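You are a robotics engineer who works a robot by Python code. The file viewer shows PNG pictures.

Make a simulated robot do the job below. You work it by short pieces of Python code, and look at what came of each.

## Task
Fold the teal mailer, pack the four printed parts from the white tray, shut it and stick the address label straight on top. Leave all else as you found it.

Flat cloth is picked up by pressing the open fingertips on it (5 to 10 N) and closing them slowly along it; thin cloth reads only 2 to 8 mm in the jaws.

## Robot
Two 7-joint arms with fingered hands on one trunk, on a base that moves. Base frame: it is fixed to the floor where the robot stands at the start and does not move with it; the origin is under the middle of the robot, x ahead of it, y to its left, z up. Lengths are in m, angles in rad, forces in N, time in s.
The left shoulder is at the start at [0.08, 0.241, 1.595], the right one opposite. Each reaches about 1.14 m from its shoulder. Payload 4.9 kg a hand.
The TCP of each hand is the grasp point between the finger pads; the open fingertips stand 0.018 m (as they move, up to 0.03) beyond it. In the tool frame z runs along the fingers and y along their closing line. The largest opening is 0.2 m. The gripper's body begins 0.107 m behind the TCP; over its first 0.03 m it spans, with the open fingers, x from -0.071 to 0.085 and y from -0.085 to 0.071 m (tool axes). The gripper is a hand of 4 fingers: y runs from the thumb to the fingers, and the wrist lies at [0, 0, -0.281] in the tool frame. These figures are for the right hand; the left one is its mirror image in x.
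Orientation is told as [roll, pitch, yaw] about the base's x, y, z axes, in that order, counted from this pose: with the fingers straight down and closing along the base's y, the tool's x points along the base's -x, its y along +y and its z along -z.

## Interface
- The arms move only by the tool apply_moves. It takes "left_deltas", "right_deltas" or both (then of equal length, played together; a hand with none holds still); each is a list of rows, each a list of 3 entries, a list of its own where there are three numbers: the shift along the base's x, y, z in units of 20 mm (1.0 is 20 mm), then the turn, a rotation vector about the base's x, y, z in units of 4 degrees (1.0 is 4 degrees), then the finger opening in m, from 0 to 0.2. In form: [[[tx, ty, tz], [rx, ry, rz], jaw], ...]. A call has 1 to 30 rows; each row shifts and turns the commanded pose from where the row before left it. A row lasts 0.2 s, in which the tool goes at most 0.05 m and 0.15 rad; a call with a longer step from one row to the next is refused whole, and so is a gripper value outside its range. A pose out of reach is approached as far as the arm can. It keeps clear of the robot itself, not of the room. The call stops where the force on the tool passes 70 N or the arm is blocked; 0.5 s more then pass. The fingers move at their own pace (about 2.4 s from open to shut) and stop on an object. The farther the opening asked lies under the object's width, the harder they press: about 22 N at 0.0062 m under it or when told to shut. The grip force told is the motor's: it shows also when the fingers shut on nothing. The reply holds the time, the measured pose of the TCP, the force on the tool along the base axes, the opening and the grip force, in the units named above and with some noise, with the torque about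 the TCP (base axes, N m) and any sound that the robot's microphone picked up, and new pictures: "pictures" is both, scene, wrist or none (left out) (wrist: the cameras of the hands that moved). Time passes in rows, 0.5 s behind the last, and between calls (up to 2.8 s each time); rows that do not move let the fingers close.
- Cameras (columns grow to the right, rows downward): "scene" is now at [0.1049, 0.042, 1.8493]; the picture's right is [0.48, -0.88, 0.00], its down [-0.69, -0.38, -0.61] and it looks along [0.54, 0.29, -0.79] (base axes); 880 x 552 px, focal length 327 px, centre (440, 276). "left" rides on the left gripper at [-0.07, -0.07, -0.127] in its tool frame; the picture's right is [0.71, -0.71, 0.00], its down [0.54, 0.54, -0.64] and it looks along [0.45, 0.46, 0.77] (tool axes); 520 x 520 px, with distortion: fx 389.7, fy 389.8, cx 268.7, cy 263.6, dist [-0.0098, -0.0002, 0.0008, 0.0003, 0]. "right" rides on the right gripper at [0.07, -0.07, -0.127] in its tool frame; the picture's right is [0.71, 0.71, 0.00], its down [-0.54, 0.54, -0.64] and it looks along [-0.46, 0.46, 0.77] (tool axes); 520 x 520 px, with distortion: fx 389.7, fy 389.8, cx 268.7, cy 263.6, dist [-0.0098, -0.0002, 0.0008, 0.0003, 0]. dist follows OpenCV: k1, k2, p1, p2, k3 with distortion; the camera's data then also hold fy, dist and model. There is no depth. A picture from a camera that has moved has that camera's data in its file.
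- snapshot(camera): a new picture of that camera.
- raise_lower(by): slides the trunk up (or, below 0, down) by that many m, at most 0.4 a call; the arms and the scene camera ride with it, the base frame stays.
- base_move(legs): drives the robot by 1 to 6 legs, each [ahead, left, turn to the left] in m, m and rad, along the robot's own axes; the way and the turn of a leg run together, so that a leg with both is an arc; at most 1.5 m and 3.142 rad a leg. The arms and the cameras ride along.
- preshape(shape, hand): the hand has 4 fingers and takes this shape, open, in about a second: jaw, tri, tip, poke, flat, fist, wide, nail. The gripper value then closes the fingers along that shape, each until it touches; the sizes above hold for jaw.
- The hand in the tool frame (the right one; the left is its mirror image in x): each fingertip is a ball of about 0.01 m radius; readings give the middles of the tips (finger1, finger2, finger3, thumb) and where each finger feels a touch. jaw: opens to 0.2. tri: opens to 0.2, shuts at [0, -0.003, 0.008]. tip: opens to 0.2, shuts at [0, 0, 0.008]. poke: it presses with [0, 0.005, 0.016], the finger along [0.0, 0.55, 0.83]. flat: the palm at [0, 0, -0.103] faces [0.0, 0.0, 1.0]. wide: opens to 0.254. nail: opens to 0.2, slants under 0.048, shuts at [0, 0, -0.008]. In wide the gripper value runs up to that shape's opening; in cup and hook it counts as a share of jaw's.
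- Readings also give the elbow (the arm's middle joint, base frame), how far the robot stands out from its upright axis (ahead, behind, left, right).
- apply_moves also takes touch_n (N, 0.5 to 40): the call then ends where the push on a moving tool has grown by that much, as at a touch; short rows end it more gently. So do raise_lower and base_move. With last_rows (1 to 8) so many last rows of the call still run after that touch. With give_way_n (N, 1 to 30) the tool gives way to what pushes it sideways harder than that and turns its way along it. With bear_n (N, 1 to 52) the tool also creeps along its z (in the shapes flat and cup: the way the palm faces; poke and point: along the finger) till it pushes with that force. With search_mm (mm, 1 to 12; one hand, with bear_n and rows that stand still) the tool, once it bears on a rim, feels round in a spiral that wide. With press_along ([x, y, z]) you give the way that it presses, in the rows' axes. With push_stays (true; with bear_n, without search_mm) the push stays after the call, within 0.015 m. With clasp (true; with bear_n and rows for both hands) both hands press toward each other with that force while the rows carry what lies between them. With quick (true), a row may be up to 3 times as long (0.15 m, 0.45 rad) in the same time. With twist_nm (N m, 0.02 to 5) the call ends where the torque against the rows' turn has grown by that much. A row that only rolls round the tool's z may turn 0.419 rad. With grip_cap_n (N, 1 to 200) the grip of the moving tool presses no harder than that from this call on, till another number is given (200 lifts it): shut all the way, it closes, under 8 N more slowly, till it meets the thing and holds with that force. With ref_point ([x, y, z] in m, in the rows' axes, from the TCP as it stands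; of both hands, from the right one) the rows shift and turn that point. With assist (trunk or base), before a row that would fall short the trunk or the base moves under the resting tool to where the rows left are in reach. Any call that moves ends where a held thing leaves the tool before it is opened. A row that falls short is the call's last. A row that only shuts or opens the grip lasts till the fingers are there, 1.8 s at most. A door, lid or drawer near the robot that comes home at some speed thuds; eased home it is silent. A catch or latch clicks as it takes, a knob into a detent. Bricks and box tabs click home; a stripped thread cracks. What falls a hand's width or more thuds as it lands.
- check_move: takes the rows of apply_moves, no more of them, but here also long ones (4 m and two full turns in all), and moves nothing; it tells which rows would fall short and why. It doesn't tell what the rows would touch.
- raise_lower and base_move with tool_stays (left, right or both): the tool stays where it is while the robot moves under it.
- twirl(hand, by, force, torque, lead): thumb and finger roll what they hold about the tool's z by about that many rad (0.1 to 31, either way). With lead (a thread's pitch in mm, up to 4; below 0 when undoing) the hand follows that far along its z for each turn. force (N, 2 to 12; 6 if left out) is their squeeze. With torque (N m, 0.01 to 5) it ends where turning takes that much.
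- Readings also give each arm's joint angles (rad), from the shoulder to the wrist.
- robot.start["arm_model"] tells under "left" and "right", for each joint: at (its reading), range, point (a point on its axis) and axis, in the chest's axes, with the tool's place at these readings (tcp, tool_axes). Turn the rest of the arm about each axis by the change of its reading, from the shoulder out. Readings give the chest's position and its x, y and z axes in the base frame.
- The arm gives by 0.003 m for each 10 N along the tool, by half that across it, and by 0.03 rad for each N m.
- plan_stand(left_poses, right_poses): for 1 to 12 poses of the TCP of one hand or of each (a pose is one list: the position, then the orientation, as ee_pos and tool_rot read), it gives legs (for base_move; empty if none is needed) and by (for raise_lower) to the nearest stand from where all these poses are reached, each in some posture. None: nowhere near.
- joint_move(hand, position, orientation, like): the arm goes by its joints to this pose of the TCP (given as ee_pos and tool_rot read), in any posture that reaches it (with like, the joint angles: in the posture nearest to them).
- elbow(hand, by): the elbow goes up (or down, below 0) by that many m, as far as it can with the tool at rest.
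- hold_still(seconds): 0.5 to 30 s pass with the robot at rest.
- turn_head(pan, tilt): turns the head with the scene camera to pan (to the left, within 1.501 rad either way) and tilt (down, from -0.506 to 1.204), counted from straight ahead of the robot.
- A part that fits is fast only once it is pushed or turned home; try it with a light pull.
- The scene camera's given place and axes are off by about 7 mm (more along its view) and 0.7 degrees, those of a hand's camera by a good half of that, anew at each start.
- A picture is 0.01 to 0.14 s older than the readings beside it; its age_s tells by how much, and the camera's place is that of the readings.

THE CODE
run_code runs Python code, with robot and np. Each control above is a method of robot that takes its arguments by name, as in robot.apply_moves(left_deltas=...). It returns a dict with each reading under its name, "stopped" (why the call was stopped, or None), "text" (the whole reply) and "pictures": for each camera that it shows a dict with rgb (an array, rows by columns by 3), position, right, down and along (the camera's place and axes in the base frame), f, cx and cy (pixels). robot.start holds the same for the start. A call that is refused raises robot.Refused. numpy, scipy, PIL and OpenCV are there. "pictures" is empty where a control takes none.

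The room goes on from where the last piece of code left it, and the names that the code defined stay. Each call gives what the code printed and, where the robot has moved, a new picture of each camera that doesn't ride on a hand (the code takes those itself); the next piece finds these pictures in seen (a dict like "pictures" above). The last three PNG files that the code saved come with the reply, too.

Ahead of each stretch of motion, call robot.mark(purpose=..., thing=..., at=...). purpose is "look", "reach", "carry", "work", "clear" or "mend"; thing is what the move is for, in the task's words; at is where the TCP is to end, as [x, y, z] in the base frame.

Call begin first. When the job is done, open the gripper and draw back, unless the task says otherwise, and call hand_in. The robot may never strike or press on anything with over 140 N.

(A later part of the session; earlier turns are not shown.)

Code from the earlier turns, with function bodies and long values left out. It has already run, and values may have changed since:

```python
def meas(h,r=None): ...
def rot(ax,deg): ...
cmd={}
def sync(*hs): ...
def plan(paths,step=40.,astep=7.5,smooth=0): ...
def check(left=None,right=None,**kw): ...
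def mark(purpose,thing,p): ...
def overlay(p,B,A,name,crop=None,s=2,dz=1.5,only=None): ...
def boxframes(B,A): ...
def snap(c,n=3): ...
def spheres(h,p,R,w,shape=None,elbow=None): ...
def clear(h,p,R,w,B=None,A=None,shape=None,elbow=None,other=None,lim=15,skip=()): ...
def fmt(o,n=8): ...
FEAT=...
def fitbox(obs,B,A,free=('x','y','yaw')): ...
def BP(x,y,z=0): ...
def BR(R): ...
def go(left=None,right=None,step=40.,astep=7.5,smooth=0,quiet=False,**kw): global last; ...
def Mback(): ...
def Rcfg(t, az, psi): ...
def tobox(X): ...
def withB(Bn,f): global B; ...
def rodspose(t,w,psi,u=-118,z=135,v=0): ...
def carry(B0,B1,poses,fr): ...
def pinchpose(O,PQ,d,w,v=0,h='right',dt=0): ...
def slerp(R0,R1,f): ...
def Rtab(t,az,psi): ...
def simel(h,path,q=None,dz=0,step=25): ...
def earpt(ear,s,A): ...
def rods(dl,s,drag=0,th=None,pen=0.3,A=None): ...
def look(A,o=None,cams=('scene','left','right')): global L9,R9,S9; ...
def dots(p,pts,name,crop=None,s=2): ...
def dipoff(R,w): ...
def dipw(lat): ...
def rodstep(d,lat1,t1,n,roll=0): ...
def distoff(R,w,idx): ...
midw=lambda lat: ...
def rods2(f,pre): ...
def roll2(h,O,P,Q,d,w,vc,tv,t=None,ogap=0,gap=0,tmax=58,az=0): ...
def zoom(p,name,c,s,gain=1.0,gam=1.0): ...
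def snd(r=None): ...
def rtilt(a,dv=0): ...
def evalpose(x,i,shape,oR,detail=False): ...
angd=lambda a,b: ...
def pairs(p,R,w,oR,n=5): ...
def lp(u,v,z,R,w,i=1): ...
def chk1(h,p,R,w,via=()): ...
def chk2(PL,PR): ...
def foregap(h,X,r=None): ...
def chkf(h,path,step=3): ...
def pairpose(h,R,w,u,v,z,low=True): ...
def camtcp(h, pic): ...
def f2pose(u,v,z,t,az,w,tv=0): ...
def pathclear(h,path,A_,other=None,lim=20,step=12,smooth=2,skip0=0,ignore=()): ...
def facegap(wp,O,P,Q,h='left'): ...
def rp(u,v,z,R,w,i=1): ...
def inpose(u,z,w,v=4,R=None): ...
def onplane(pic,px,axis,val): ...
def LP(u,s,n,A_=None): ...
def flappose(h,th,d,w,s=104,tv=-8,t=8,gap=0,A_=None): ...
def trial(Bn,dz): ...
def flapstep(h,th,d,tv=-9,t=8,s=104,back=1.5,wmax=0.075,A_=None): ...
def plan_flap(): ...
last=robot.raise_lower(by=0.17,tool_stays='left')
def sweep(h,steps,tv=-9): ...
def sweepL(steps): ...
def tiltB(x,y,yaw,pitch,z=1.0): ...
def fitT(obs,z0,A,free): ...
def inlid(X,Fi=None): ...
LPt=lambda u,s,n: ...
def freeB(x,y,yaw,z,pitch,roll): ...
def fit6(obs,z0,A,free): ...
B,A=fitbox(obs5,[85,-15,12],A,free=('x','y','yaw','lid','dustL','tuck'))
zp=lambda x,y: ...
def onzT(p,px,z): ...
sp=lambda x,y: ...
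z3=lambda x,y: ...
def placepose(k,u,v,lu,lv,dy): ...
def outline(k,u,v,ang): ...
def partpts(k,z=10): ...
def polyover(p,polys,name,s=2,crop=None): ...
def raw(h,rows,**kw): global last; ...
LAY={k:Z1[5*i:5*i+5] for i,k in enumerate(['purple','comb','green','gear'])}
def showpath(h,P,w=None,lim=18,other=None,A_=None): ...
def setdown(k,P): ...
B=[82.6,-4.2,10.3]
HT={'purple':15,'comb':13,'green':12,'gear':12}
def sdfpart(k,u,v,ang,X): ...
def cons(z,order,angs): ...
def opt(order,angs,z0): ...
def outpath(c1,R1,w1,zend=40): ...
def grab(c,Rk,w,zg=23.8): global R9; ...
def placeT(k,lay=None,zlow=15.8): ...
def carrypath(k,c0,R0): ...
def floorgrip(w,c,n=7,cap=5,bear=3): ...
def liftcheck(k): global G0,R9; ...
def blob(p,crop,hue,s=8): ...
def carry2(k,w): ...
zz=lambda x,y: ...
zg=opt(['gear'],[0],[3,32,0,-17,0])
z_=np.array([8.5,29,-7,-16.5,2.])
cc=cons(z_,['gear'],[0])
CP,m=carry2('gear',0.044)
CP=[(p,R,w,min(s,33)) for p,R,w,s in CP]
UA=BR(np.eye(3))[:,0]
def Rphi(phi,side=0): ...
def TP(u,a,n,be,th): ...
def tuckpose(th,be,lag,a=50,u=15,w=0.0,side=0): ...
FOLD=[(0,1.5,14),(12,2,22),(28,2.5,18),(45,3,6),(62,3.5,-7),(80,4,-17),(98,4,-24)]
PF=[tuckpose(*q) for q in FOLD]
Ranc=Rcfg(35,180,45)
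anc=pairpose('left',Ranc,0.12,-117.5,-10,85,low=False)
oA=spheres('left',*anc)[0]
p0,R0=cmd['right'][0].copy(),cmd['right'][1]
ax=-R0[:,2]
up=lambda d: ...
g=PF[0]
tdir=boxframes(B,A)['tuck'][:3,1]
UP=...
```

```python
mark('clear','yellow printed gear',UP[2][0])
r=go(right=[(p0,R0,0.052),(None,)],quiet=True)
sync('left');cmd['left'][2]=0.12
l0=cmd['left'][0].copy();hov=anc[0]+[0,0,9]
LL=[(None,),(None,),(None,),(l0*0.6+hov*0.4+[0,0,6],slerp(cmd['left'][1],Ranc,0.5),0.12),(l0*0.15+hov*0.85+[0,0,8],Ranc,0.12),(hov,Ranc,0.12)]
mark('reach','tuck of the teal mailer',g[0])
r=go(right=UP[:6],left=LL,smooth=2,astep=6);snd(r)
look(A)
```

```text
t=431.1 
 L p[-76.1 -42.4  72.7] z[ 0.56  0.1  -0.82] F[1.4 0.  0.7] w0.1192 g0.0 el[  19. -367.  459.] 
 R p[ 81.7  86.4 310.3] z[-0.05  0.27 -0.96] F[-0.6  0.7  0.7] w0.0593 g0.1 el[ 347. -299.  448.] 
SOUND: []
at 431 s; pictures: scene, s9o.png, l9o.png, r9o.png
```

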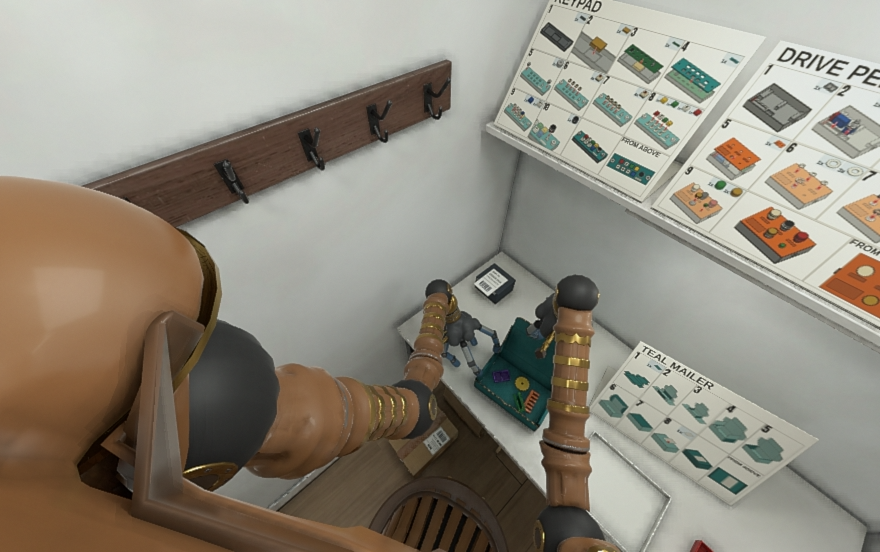

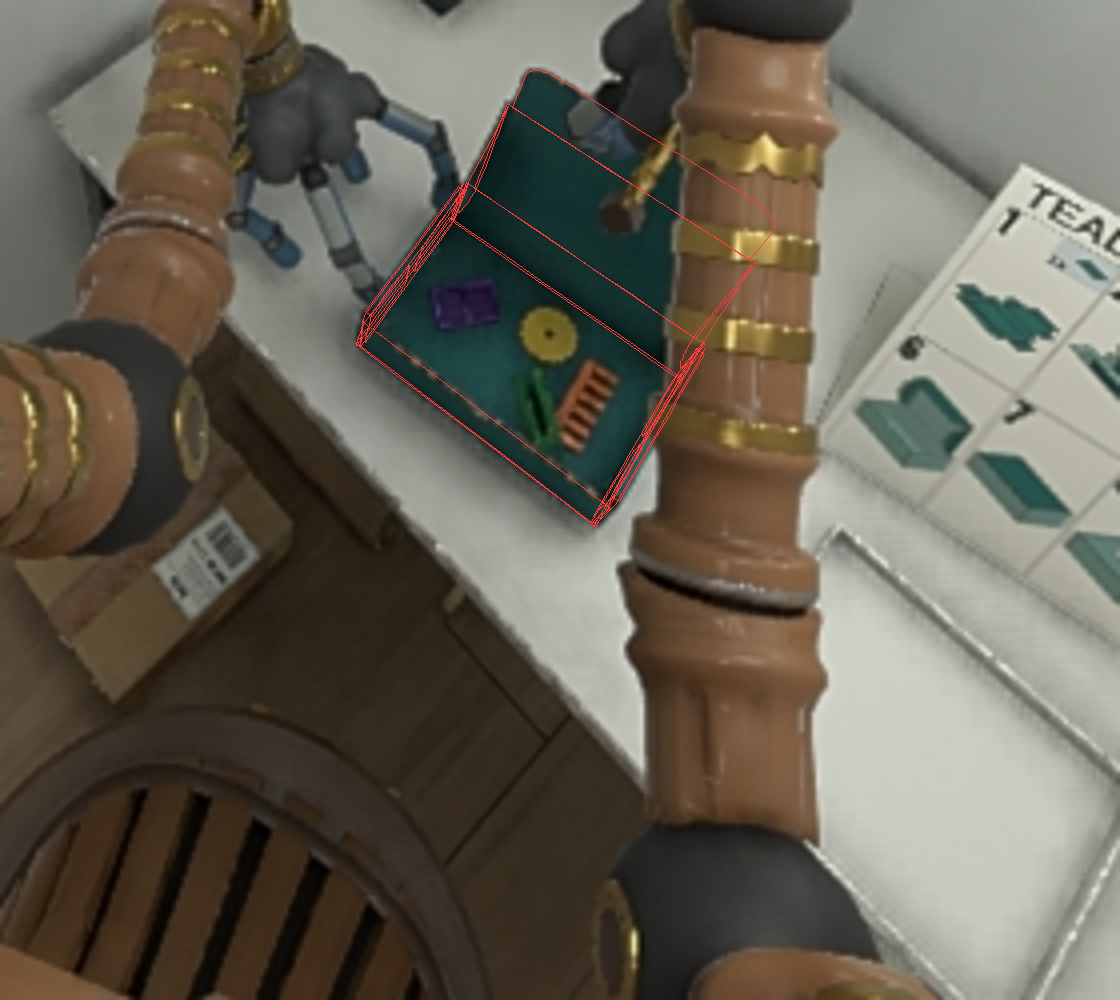

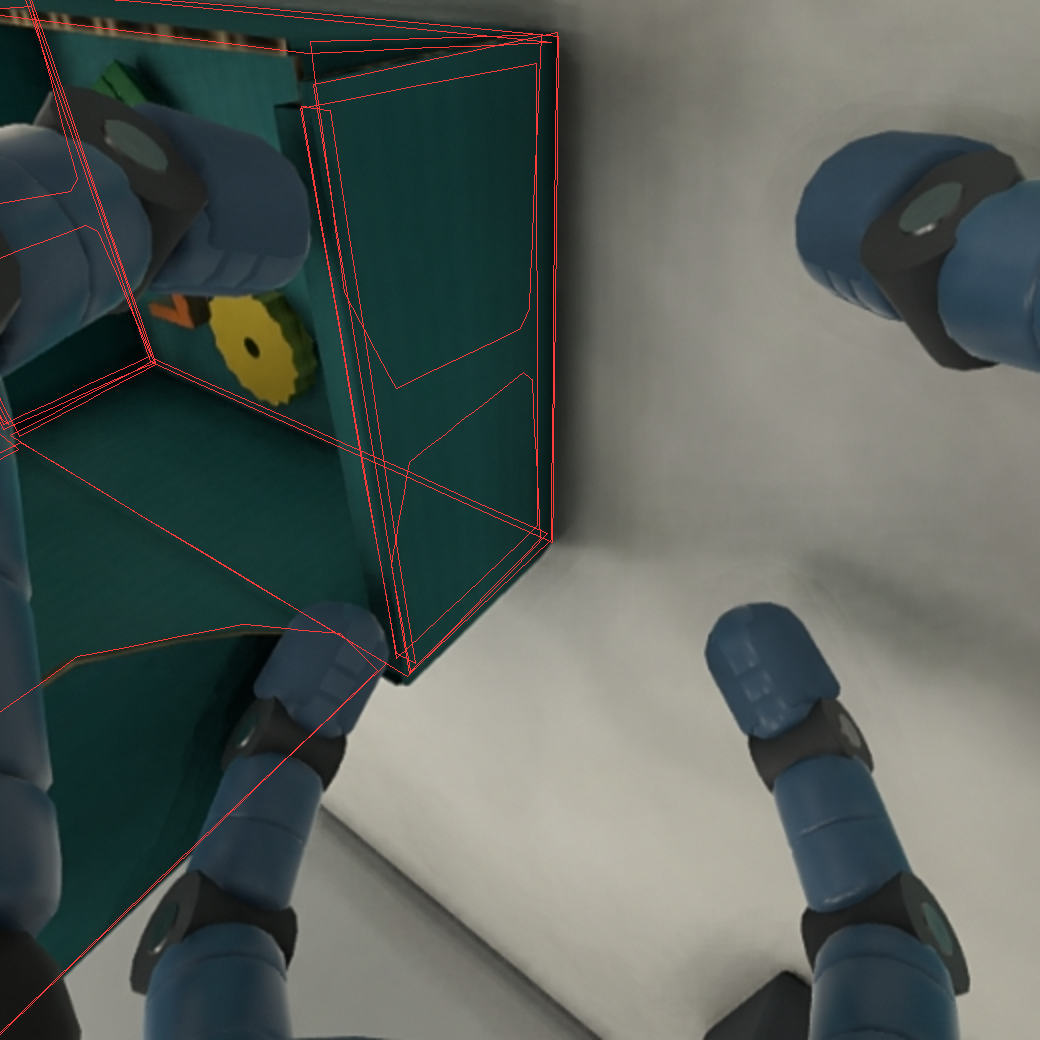

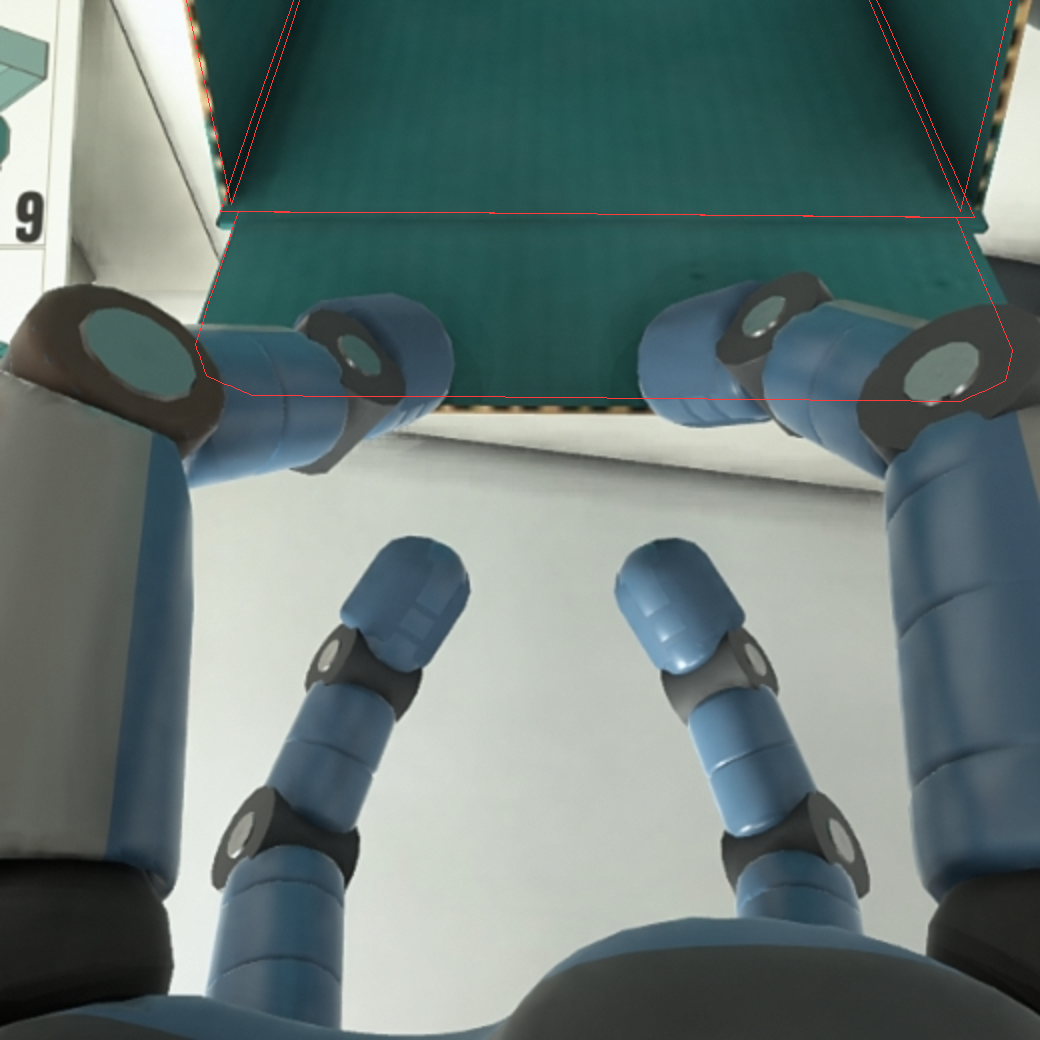

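```python
S9=snap('scene',5);zoom(S9,'z1.png',(480,360,560,425),12,1.7,0.8)
L9=snap('left',4);zoom(L9,'z2.png',(0,0,200,130),6,2.0,0.7)
for q in [(276,108),(305,105),(345,480),(372,470)]: print([onplane(L9,(q[0]/2,q[1]/2),2,z).round(1) for z in (73,76)])
p,R=meas('left');print([tobox(p+R@np.array(t)*1000).round(1) for t in last['left_fingertips']])
```

```text
[array([-103.1,  -69.8,   73. ]), array([-106.9,  -70.7,   76. ])]
[array([-110.9,  -71.1,   73. ]), array([-114.5,  -72. ,   76. ])]
[array([-102.2,   11.1,   73. ]), array([-106.1,    7.7,   76. ])]
[array([-112.6,    4. ,   73. ]), array([-116.1,    0.8,   76. ])]
[array([-117.9,  -58.5,   93.4]), array([-118.1,   39.2,   93.4]), array([-199.2,   40.3,   38.1]), array([-199.2,  -57.6,   38.1])]
at 431 s; pictures: z1.png, z2.png
```

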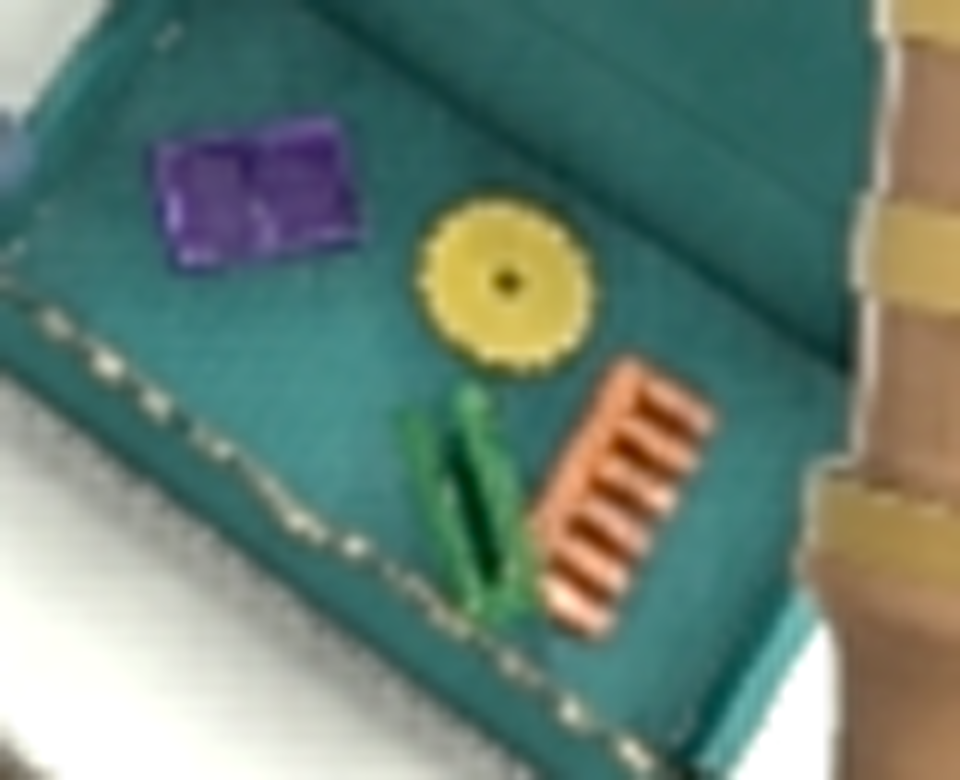

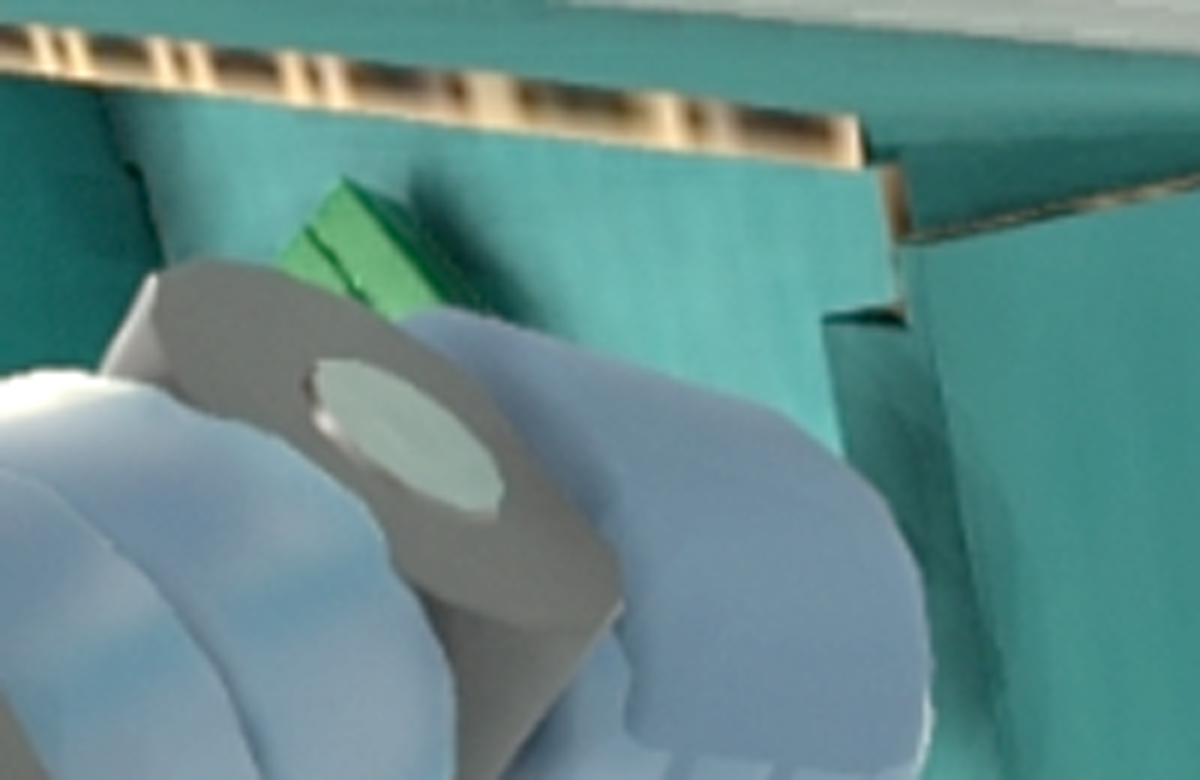

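```python
print([onplane(L9,(345/6,180/6),2,z).round(1) for z in (16,20,24)])
mark('work','teal mailer: hold it down by its left wall',anc[0])
e=BR(np.eye(3))@[1.3,0,0]
r=raw('left',[(e+[0,0,-3],0.12)]+[([0,0,-1.6],0.12)]*7,touch_n=3.0)
r=go(left=[(None,)]*4,bear_n=13,press_along=[0,0,-1],push_stays=True);snd(r)
p,R=meas('left');print([tobox(p+R@np.array(t)*1000).round(1) for t in last['left_fingertips']],[None if t is None else tobox(p+R@np.array(t)*1000).round(1) for t in last.get('left_touch',[])])
look(A,cams=('scene','left'))
```

```text
[array([ 44.4, -58.4,  16. ]), array([ 37.4, -59.4,  20. ]), array([ 30.4, -60.5,  24. ])]
stopped: stopped in row 5 (left hand): the force on the tool changed by as much as was asked; the commanded pose now lies on the row's line, as far along as the tool got {'stopped in row 5 (left hand)': "the force on the tool changed by as much as was asked; the commanded pose now lies on the row's line, as far along as the tool got"}
t=432.6 stopped in row 5 (left hand): the force on the tool changed by as much as w
 L p[-74.3 -42.6  67. ] z[ 0.56  0.1  -0.82] F[-1.2 -0.4  0.9] w0.1191 g0.0 el[  16. -367.  460.] touch [None, [-35.0, 20.0, 76.0], None, None]
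 R p[ 81.3  86.6 310.1] z[-0.05  0.28 -0.96] F[0.6 0.7 0.6] w0.0593 g0.0 el[ 347. -299.  448.] 
t=433.9 
 L p[-74.3 -42.4  64.3] z[ 0.58  0.1  -0.81] F[-1.8 -0.5  8.9] w0.1202 g0.0 el[  11. -359.  463.] touch [[-15.0, -87.0, 77.0], [-35.0, 19.0, 76.0], None, None]
 R p[ 81.3  86.3 310.1] z[-0.05  0.28 -0.96] F[-0.1  0.   0.3] w0.0593 g0.1 el[ 347. -299.  448.] 
SOUND: []
[array([-115.3,  -58.8,   87. ]), array([-115.8,   39.4,   86.8]), array([-196.7,   40. ,   28.9]), array([-196.8,  -58. ,   29.1])] [array([-111. ,  -64.3,   77.2]), array([-111.6,   43.8,   76.5]), None, None]
at 434 s; pictures: scene, s9o.png, l9o.png
```

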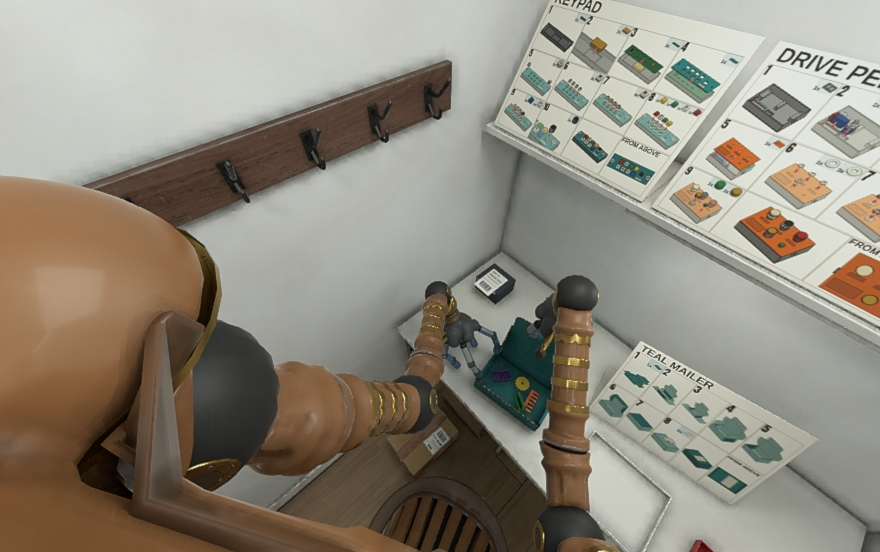

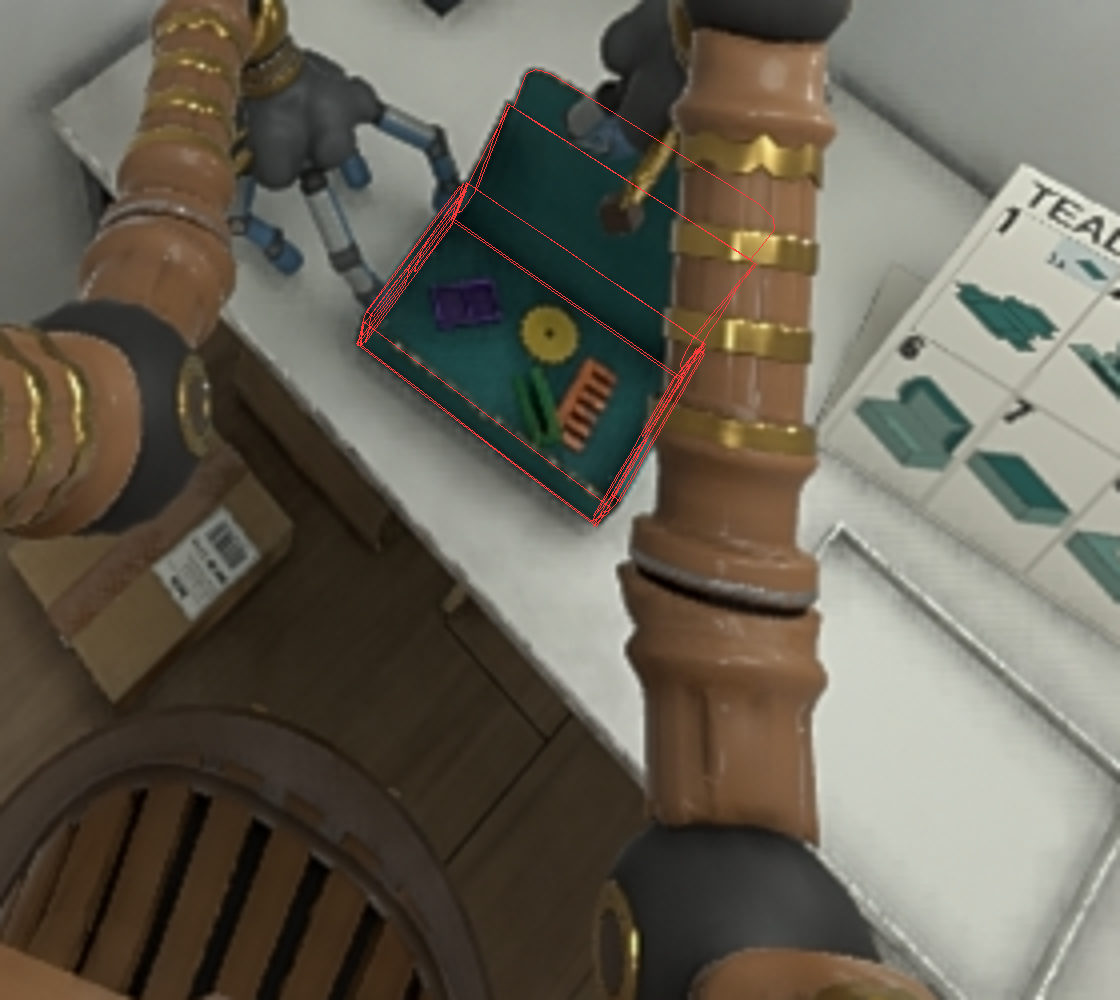

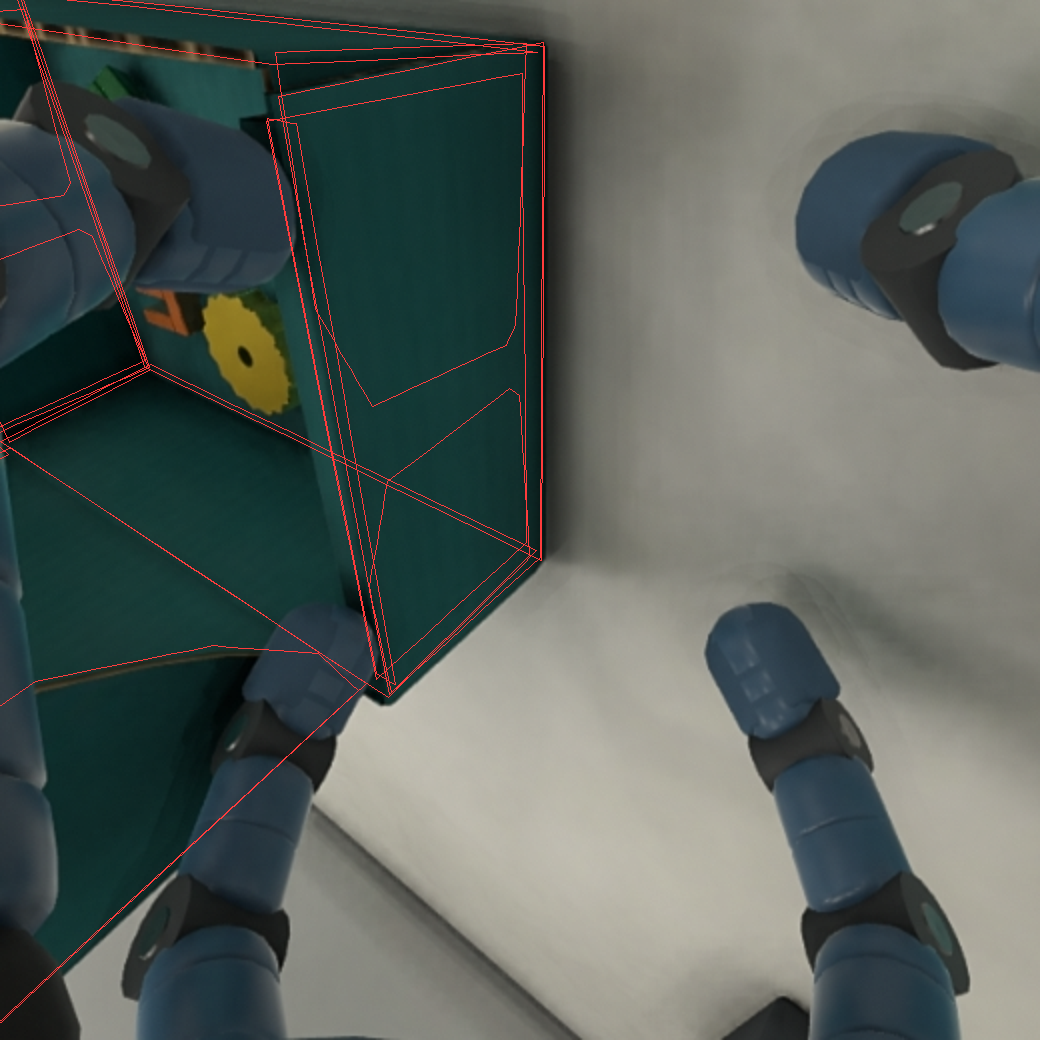

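```python
R9=snap('right',3)
FEAT.update({'lR':('lid',104,288),'lL':('lid',-104,288)})
obs=[(R9,(0,0),2,{'lR':(218,227),'lL':(988,232)}),(L9,(0,0),2,{'fL':(262,65),'bL':(385,700)})]
B4,A4=fitbox(obs,B+[1.0],A,free=('z','lid','x'))
overlay(R9,B4,A4,'r9o.png',None,2);overlay(L9,B4,A4,'l9o.png',None,2)
```

```text
fit {'z': 3.8, 'lid': 1.0, 'x': 81.9} res px [1.  5.8 0.7 3.7]
at 434 s; pictures: r9o.png, l9o.png
```

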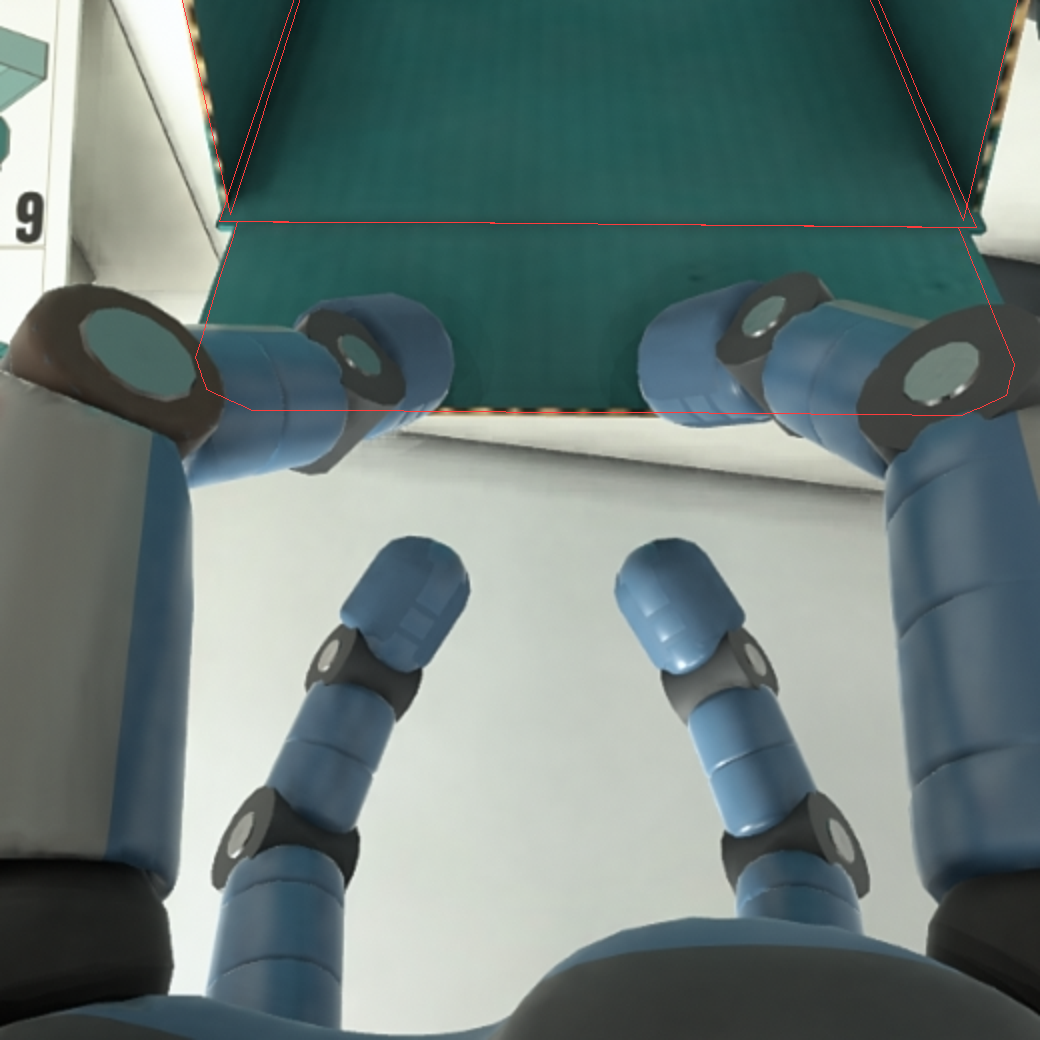

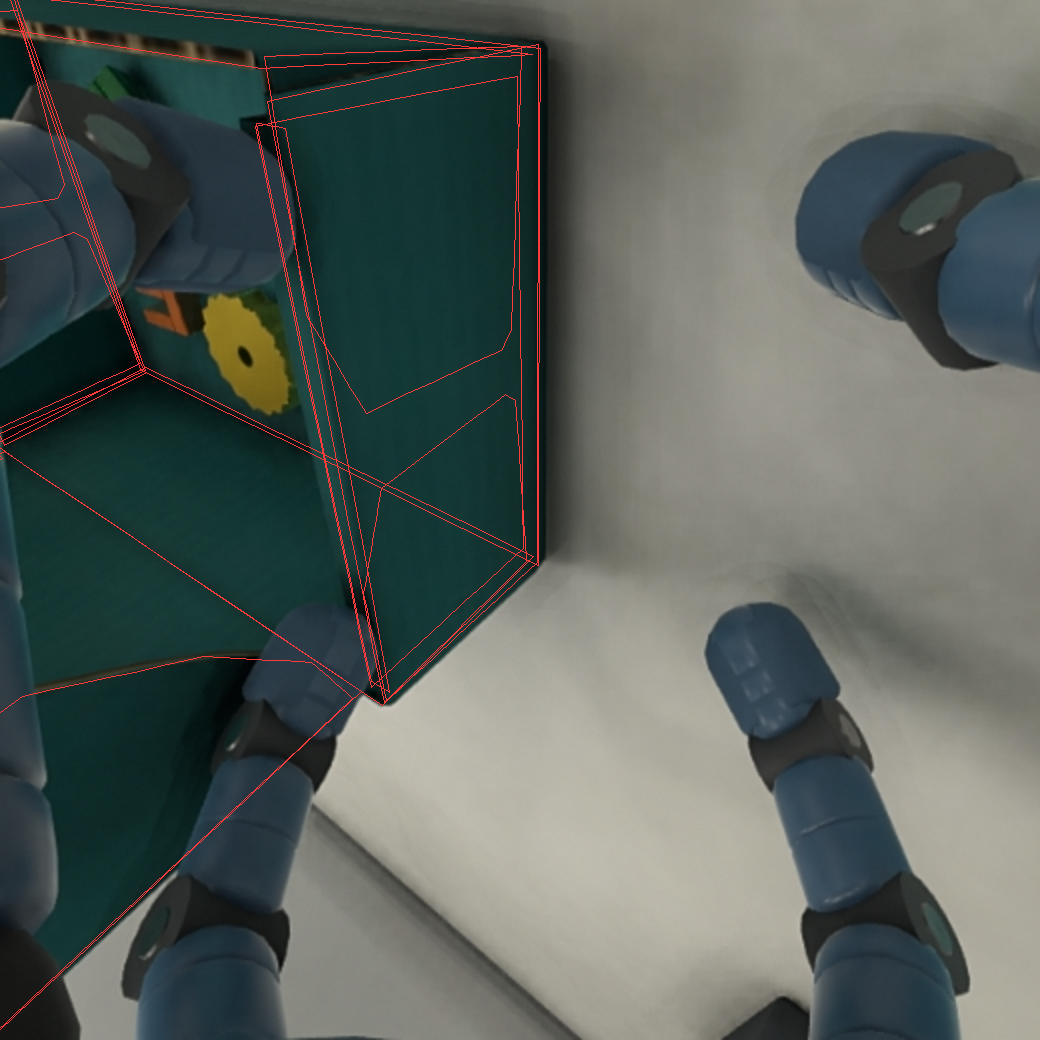

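```python
B=[82.4,-4.2,10.3,3.5];A['lid']=1.0
FOLD=[(0,1.0,14),(12,1.5,21),(28,2,17),(45,2.5,6),(62,3,-6),(80,3.5,-14),(96,4,-20)]
PF=[tuckpose(*q,a=49) for q in FOLD];g=PF[0];tdir=boxframes(B,A)['tuck'][:3,1]
mark('reach','tuck of the teal mailer',g[0])
r=go(right=[(g[0]+tdir*12,g[1],0.045,14),(g[0],g[1],0.03,7),(None,None,0.0)]+[(None,)]*5,grip_cap_n=16);snd(r)
print(r['right_fingertips'])
R9=snap('right',2);overlay(R9,B,A,'r9o.png',None,2)
```

```text
t=438.4 
 L p[-73.8 -42.3  64.6] z[ 0.58  0.1  -0.81] F[-0.  -1.7 13.5] w0.1194 g0.0 el[  16. -360.  463.] touch [[-16.0, -88.0, 76.0], [-36.0, 20.0, 76.0], None, None]
 R p[ 81.5  86.1 271.4] z[-0.03  0.19 -0.98] F[-0.9 -1.4  0. ] w0.0068 g16.0 el[ 343. -292.  454.] touch [[75.0, 84.0, 259.0], [75.0, 90.0, 266.0], [86.0, 92.0, 266.0], [88.0, 85.0, 263.0]]
SOUND: []
[[0.0106, -0.0015, 0.0073], [-0.0009, 0.0116, 0.0074], [-0.0117, 0.0014, 0.0065], [0.0003, -0.0111, 0.0074]]
at 438 s; pictures: scene, r9o.png
```

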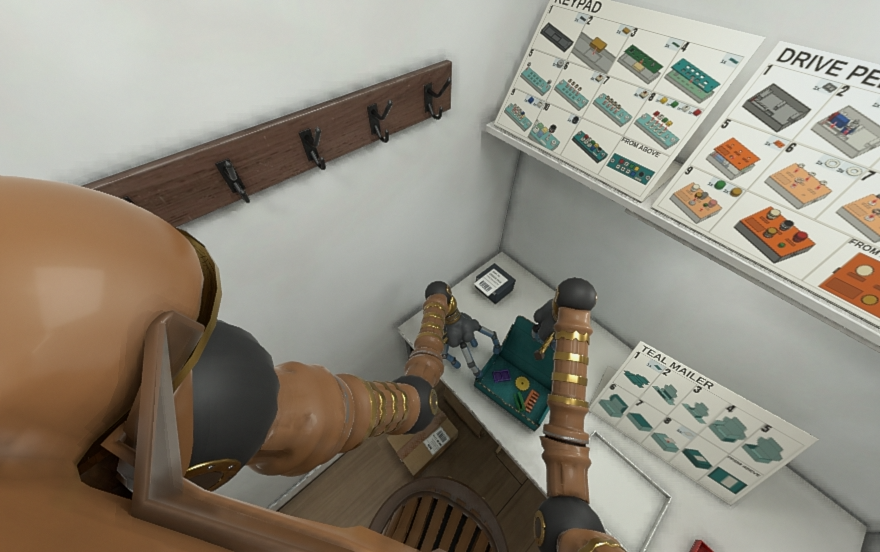

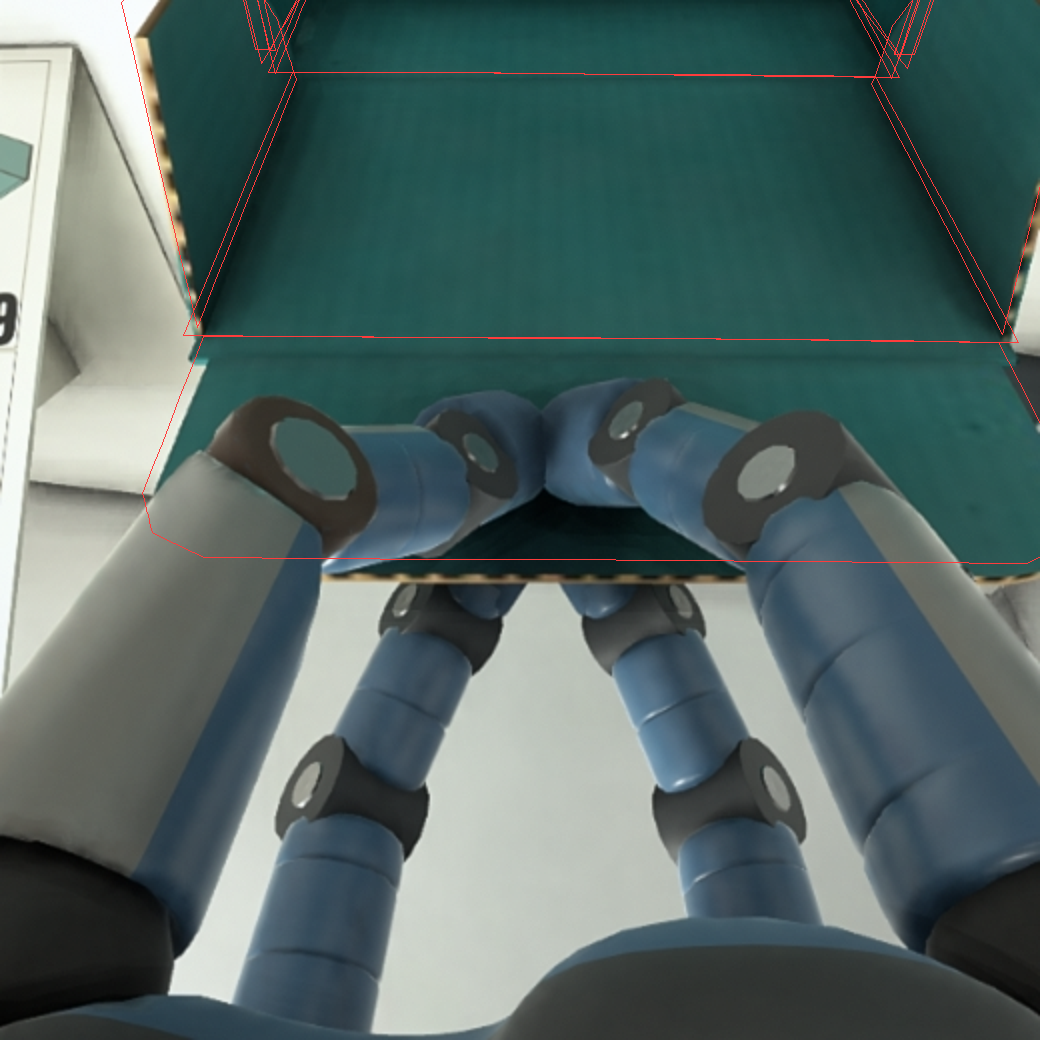

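```python
mark('work','tuck of the teal mailer: crease it',PF[-1][0])
r=go(right=PF[1:4],step=7,astep=5);snd(r)
Ax={**A,'lid':2.5,'tuck':45};look(Ax,cams=('scene','right'))
```

```text
t=440.9 
 L p[-73.5 -40.7  65. ] z[ 0.58  0.1  -0.81] F[-0.3  0.2 11.4] w0.1196 g0.0 el[  13. -362.  463.] touch [[-15.0, -86.0, 77.0], [-35.0, 22.0, 77.0], None, None]
 R p[ 90.8  42.  259. ] z[-0.14  0.75 -0.65] F[ 5.4 -1.5  6.2] w0.0072 g16.1 el[ 496. -365.  427.] touch [[82.0, 47.0, 247.0], [82.0, 47.0, 258.0], [97.0, 51.0, 258.0], [94.0, 47.0, 251.0]]
  ! right off cmd by [1.5 0.6 3.3] deg 0.2
SOUND: []
at 441 s; pictures: scene, s9o.png, r9o.png
```

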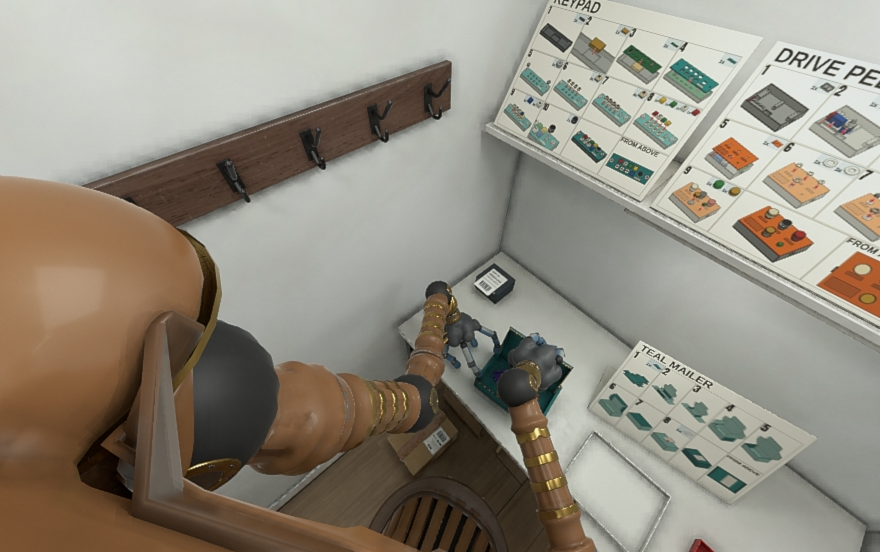

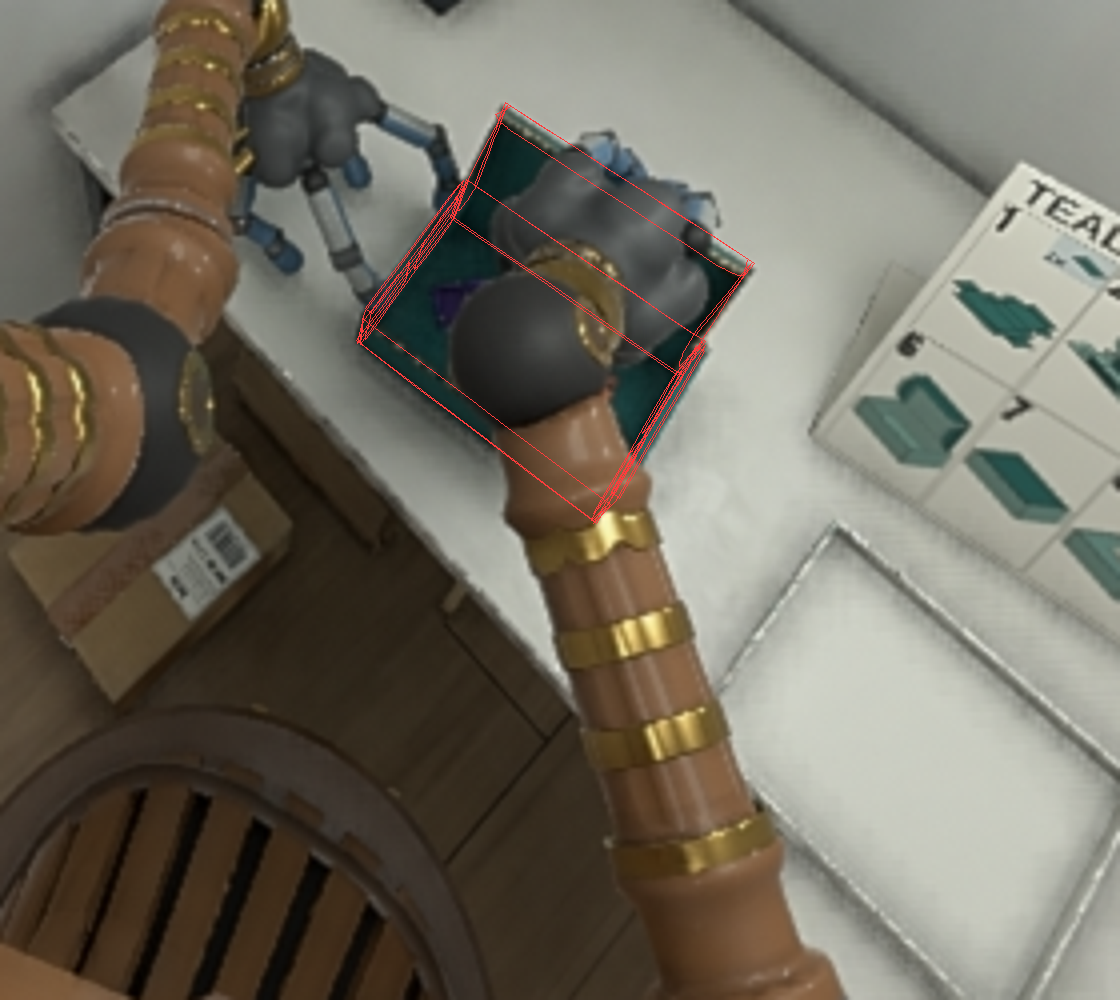

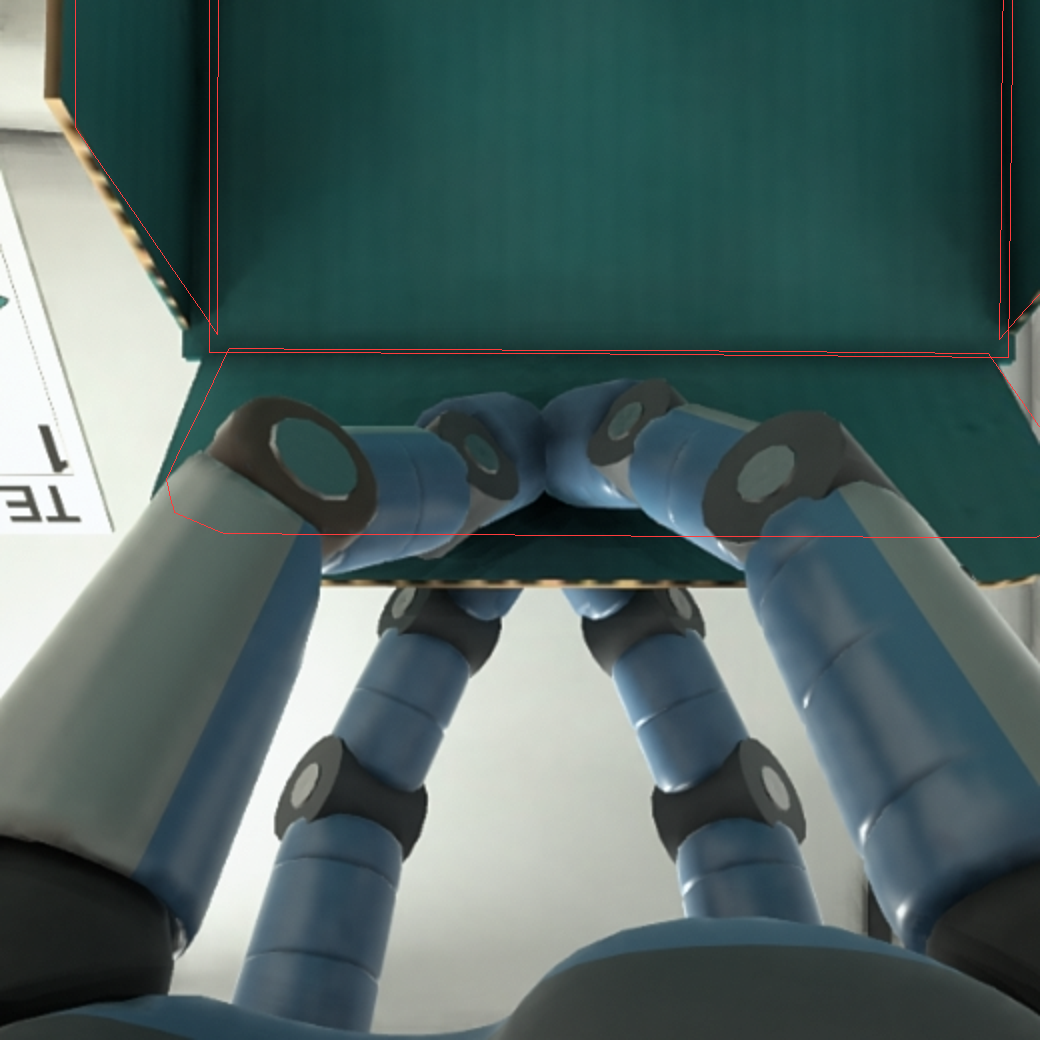

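```python
FEAT.update({'lR':('lid',105.5,288),'lL':('lid',-105.5,288),'tE1':('tuck',15+25,353),'tE2':('tuck',15-25,353),'tC':('tuck',-84,353)})
obs=[(R9,(0,0),2,{'lR':(183,358),'lL':(1014,362),'dR':(64,100),'tC':(990,585)})]
B4,A4=fitbox(obs,B,Ax,free=('lid','tuck','x','z'))
overlay(R9,B4,A4,'r9o.png',None,2)
p,R=meas('right');Ft=np.linalg.inv(boxframes(B4,A4)['tuck']);print('TCP in tuck',(Ft@np.r_[p,1])[:3]-[0,287,0],'axis',Ft[:3,:3]@R[:,2],np.degrees(np.arctan2(-(Ft[:3,:3]@R[:,2])[2],-(Ft[:3,:3]@R[:,2])[1])))
print(last['right_moment'],last['right_joint angles'])
L9=snap('left',2);overlay(L9,B,A4,'l9o.png',None,2)
```

```text
fit {'lid': 3.5, 'tuck': 24.1, 'x': 83.8, 'z': 1.3} res px [8.6 5.5 3.2 1. ]
TCP in tuck [15.2266 55.5708 15.1495] axis [-0.0024 -0.8983 -0.4394] 26.065237224224735
[-0.11, 0.1, 0.08] [-0.979, -0.143, 0.258, 1.845, -0.668, -1.18, 0.216]
at 441 s; pictures: r9o.png, l9o.png
```

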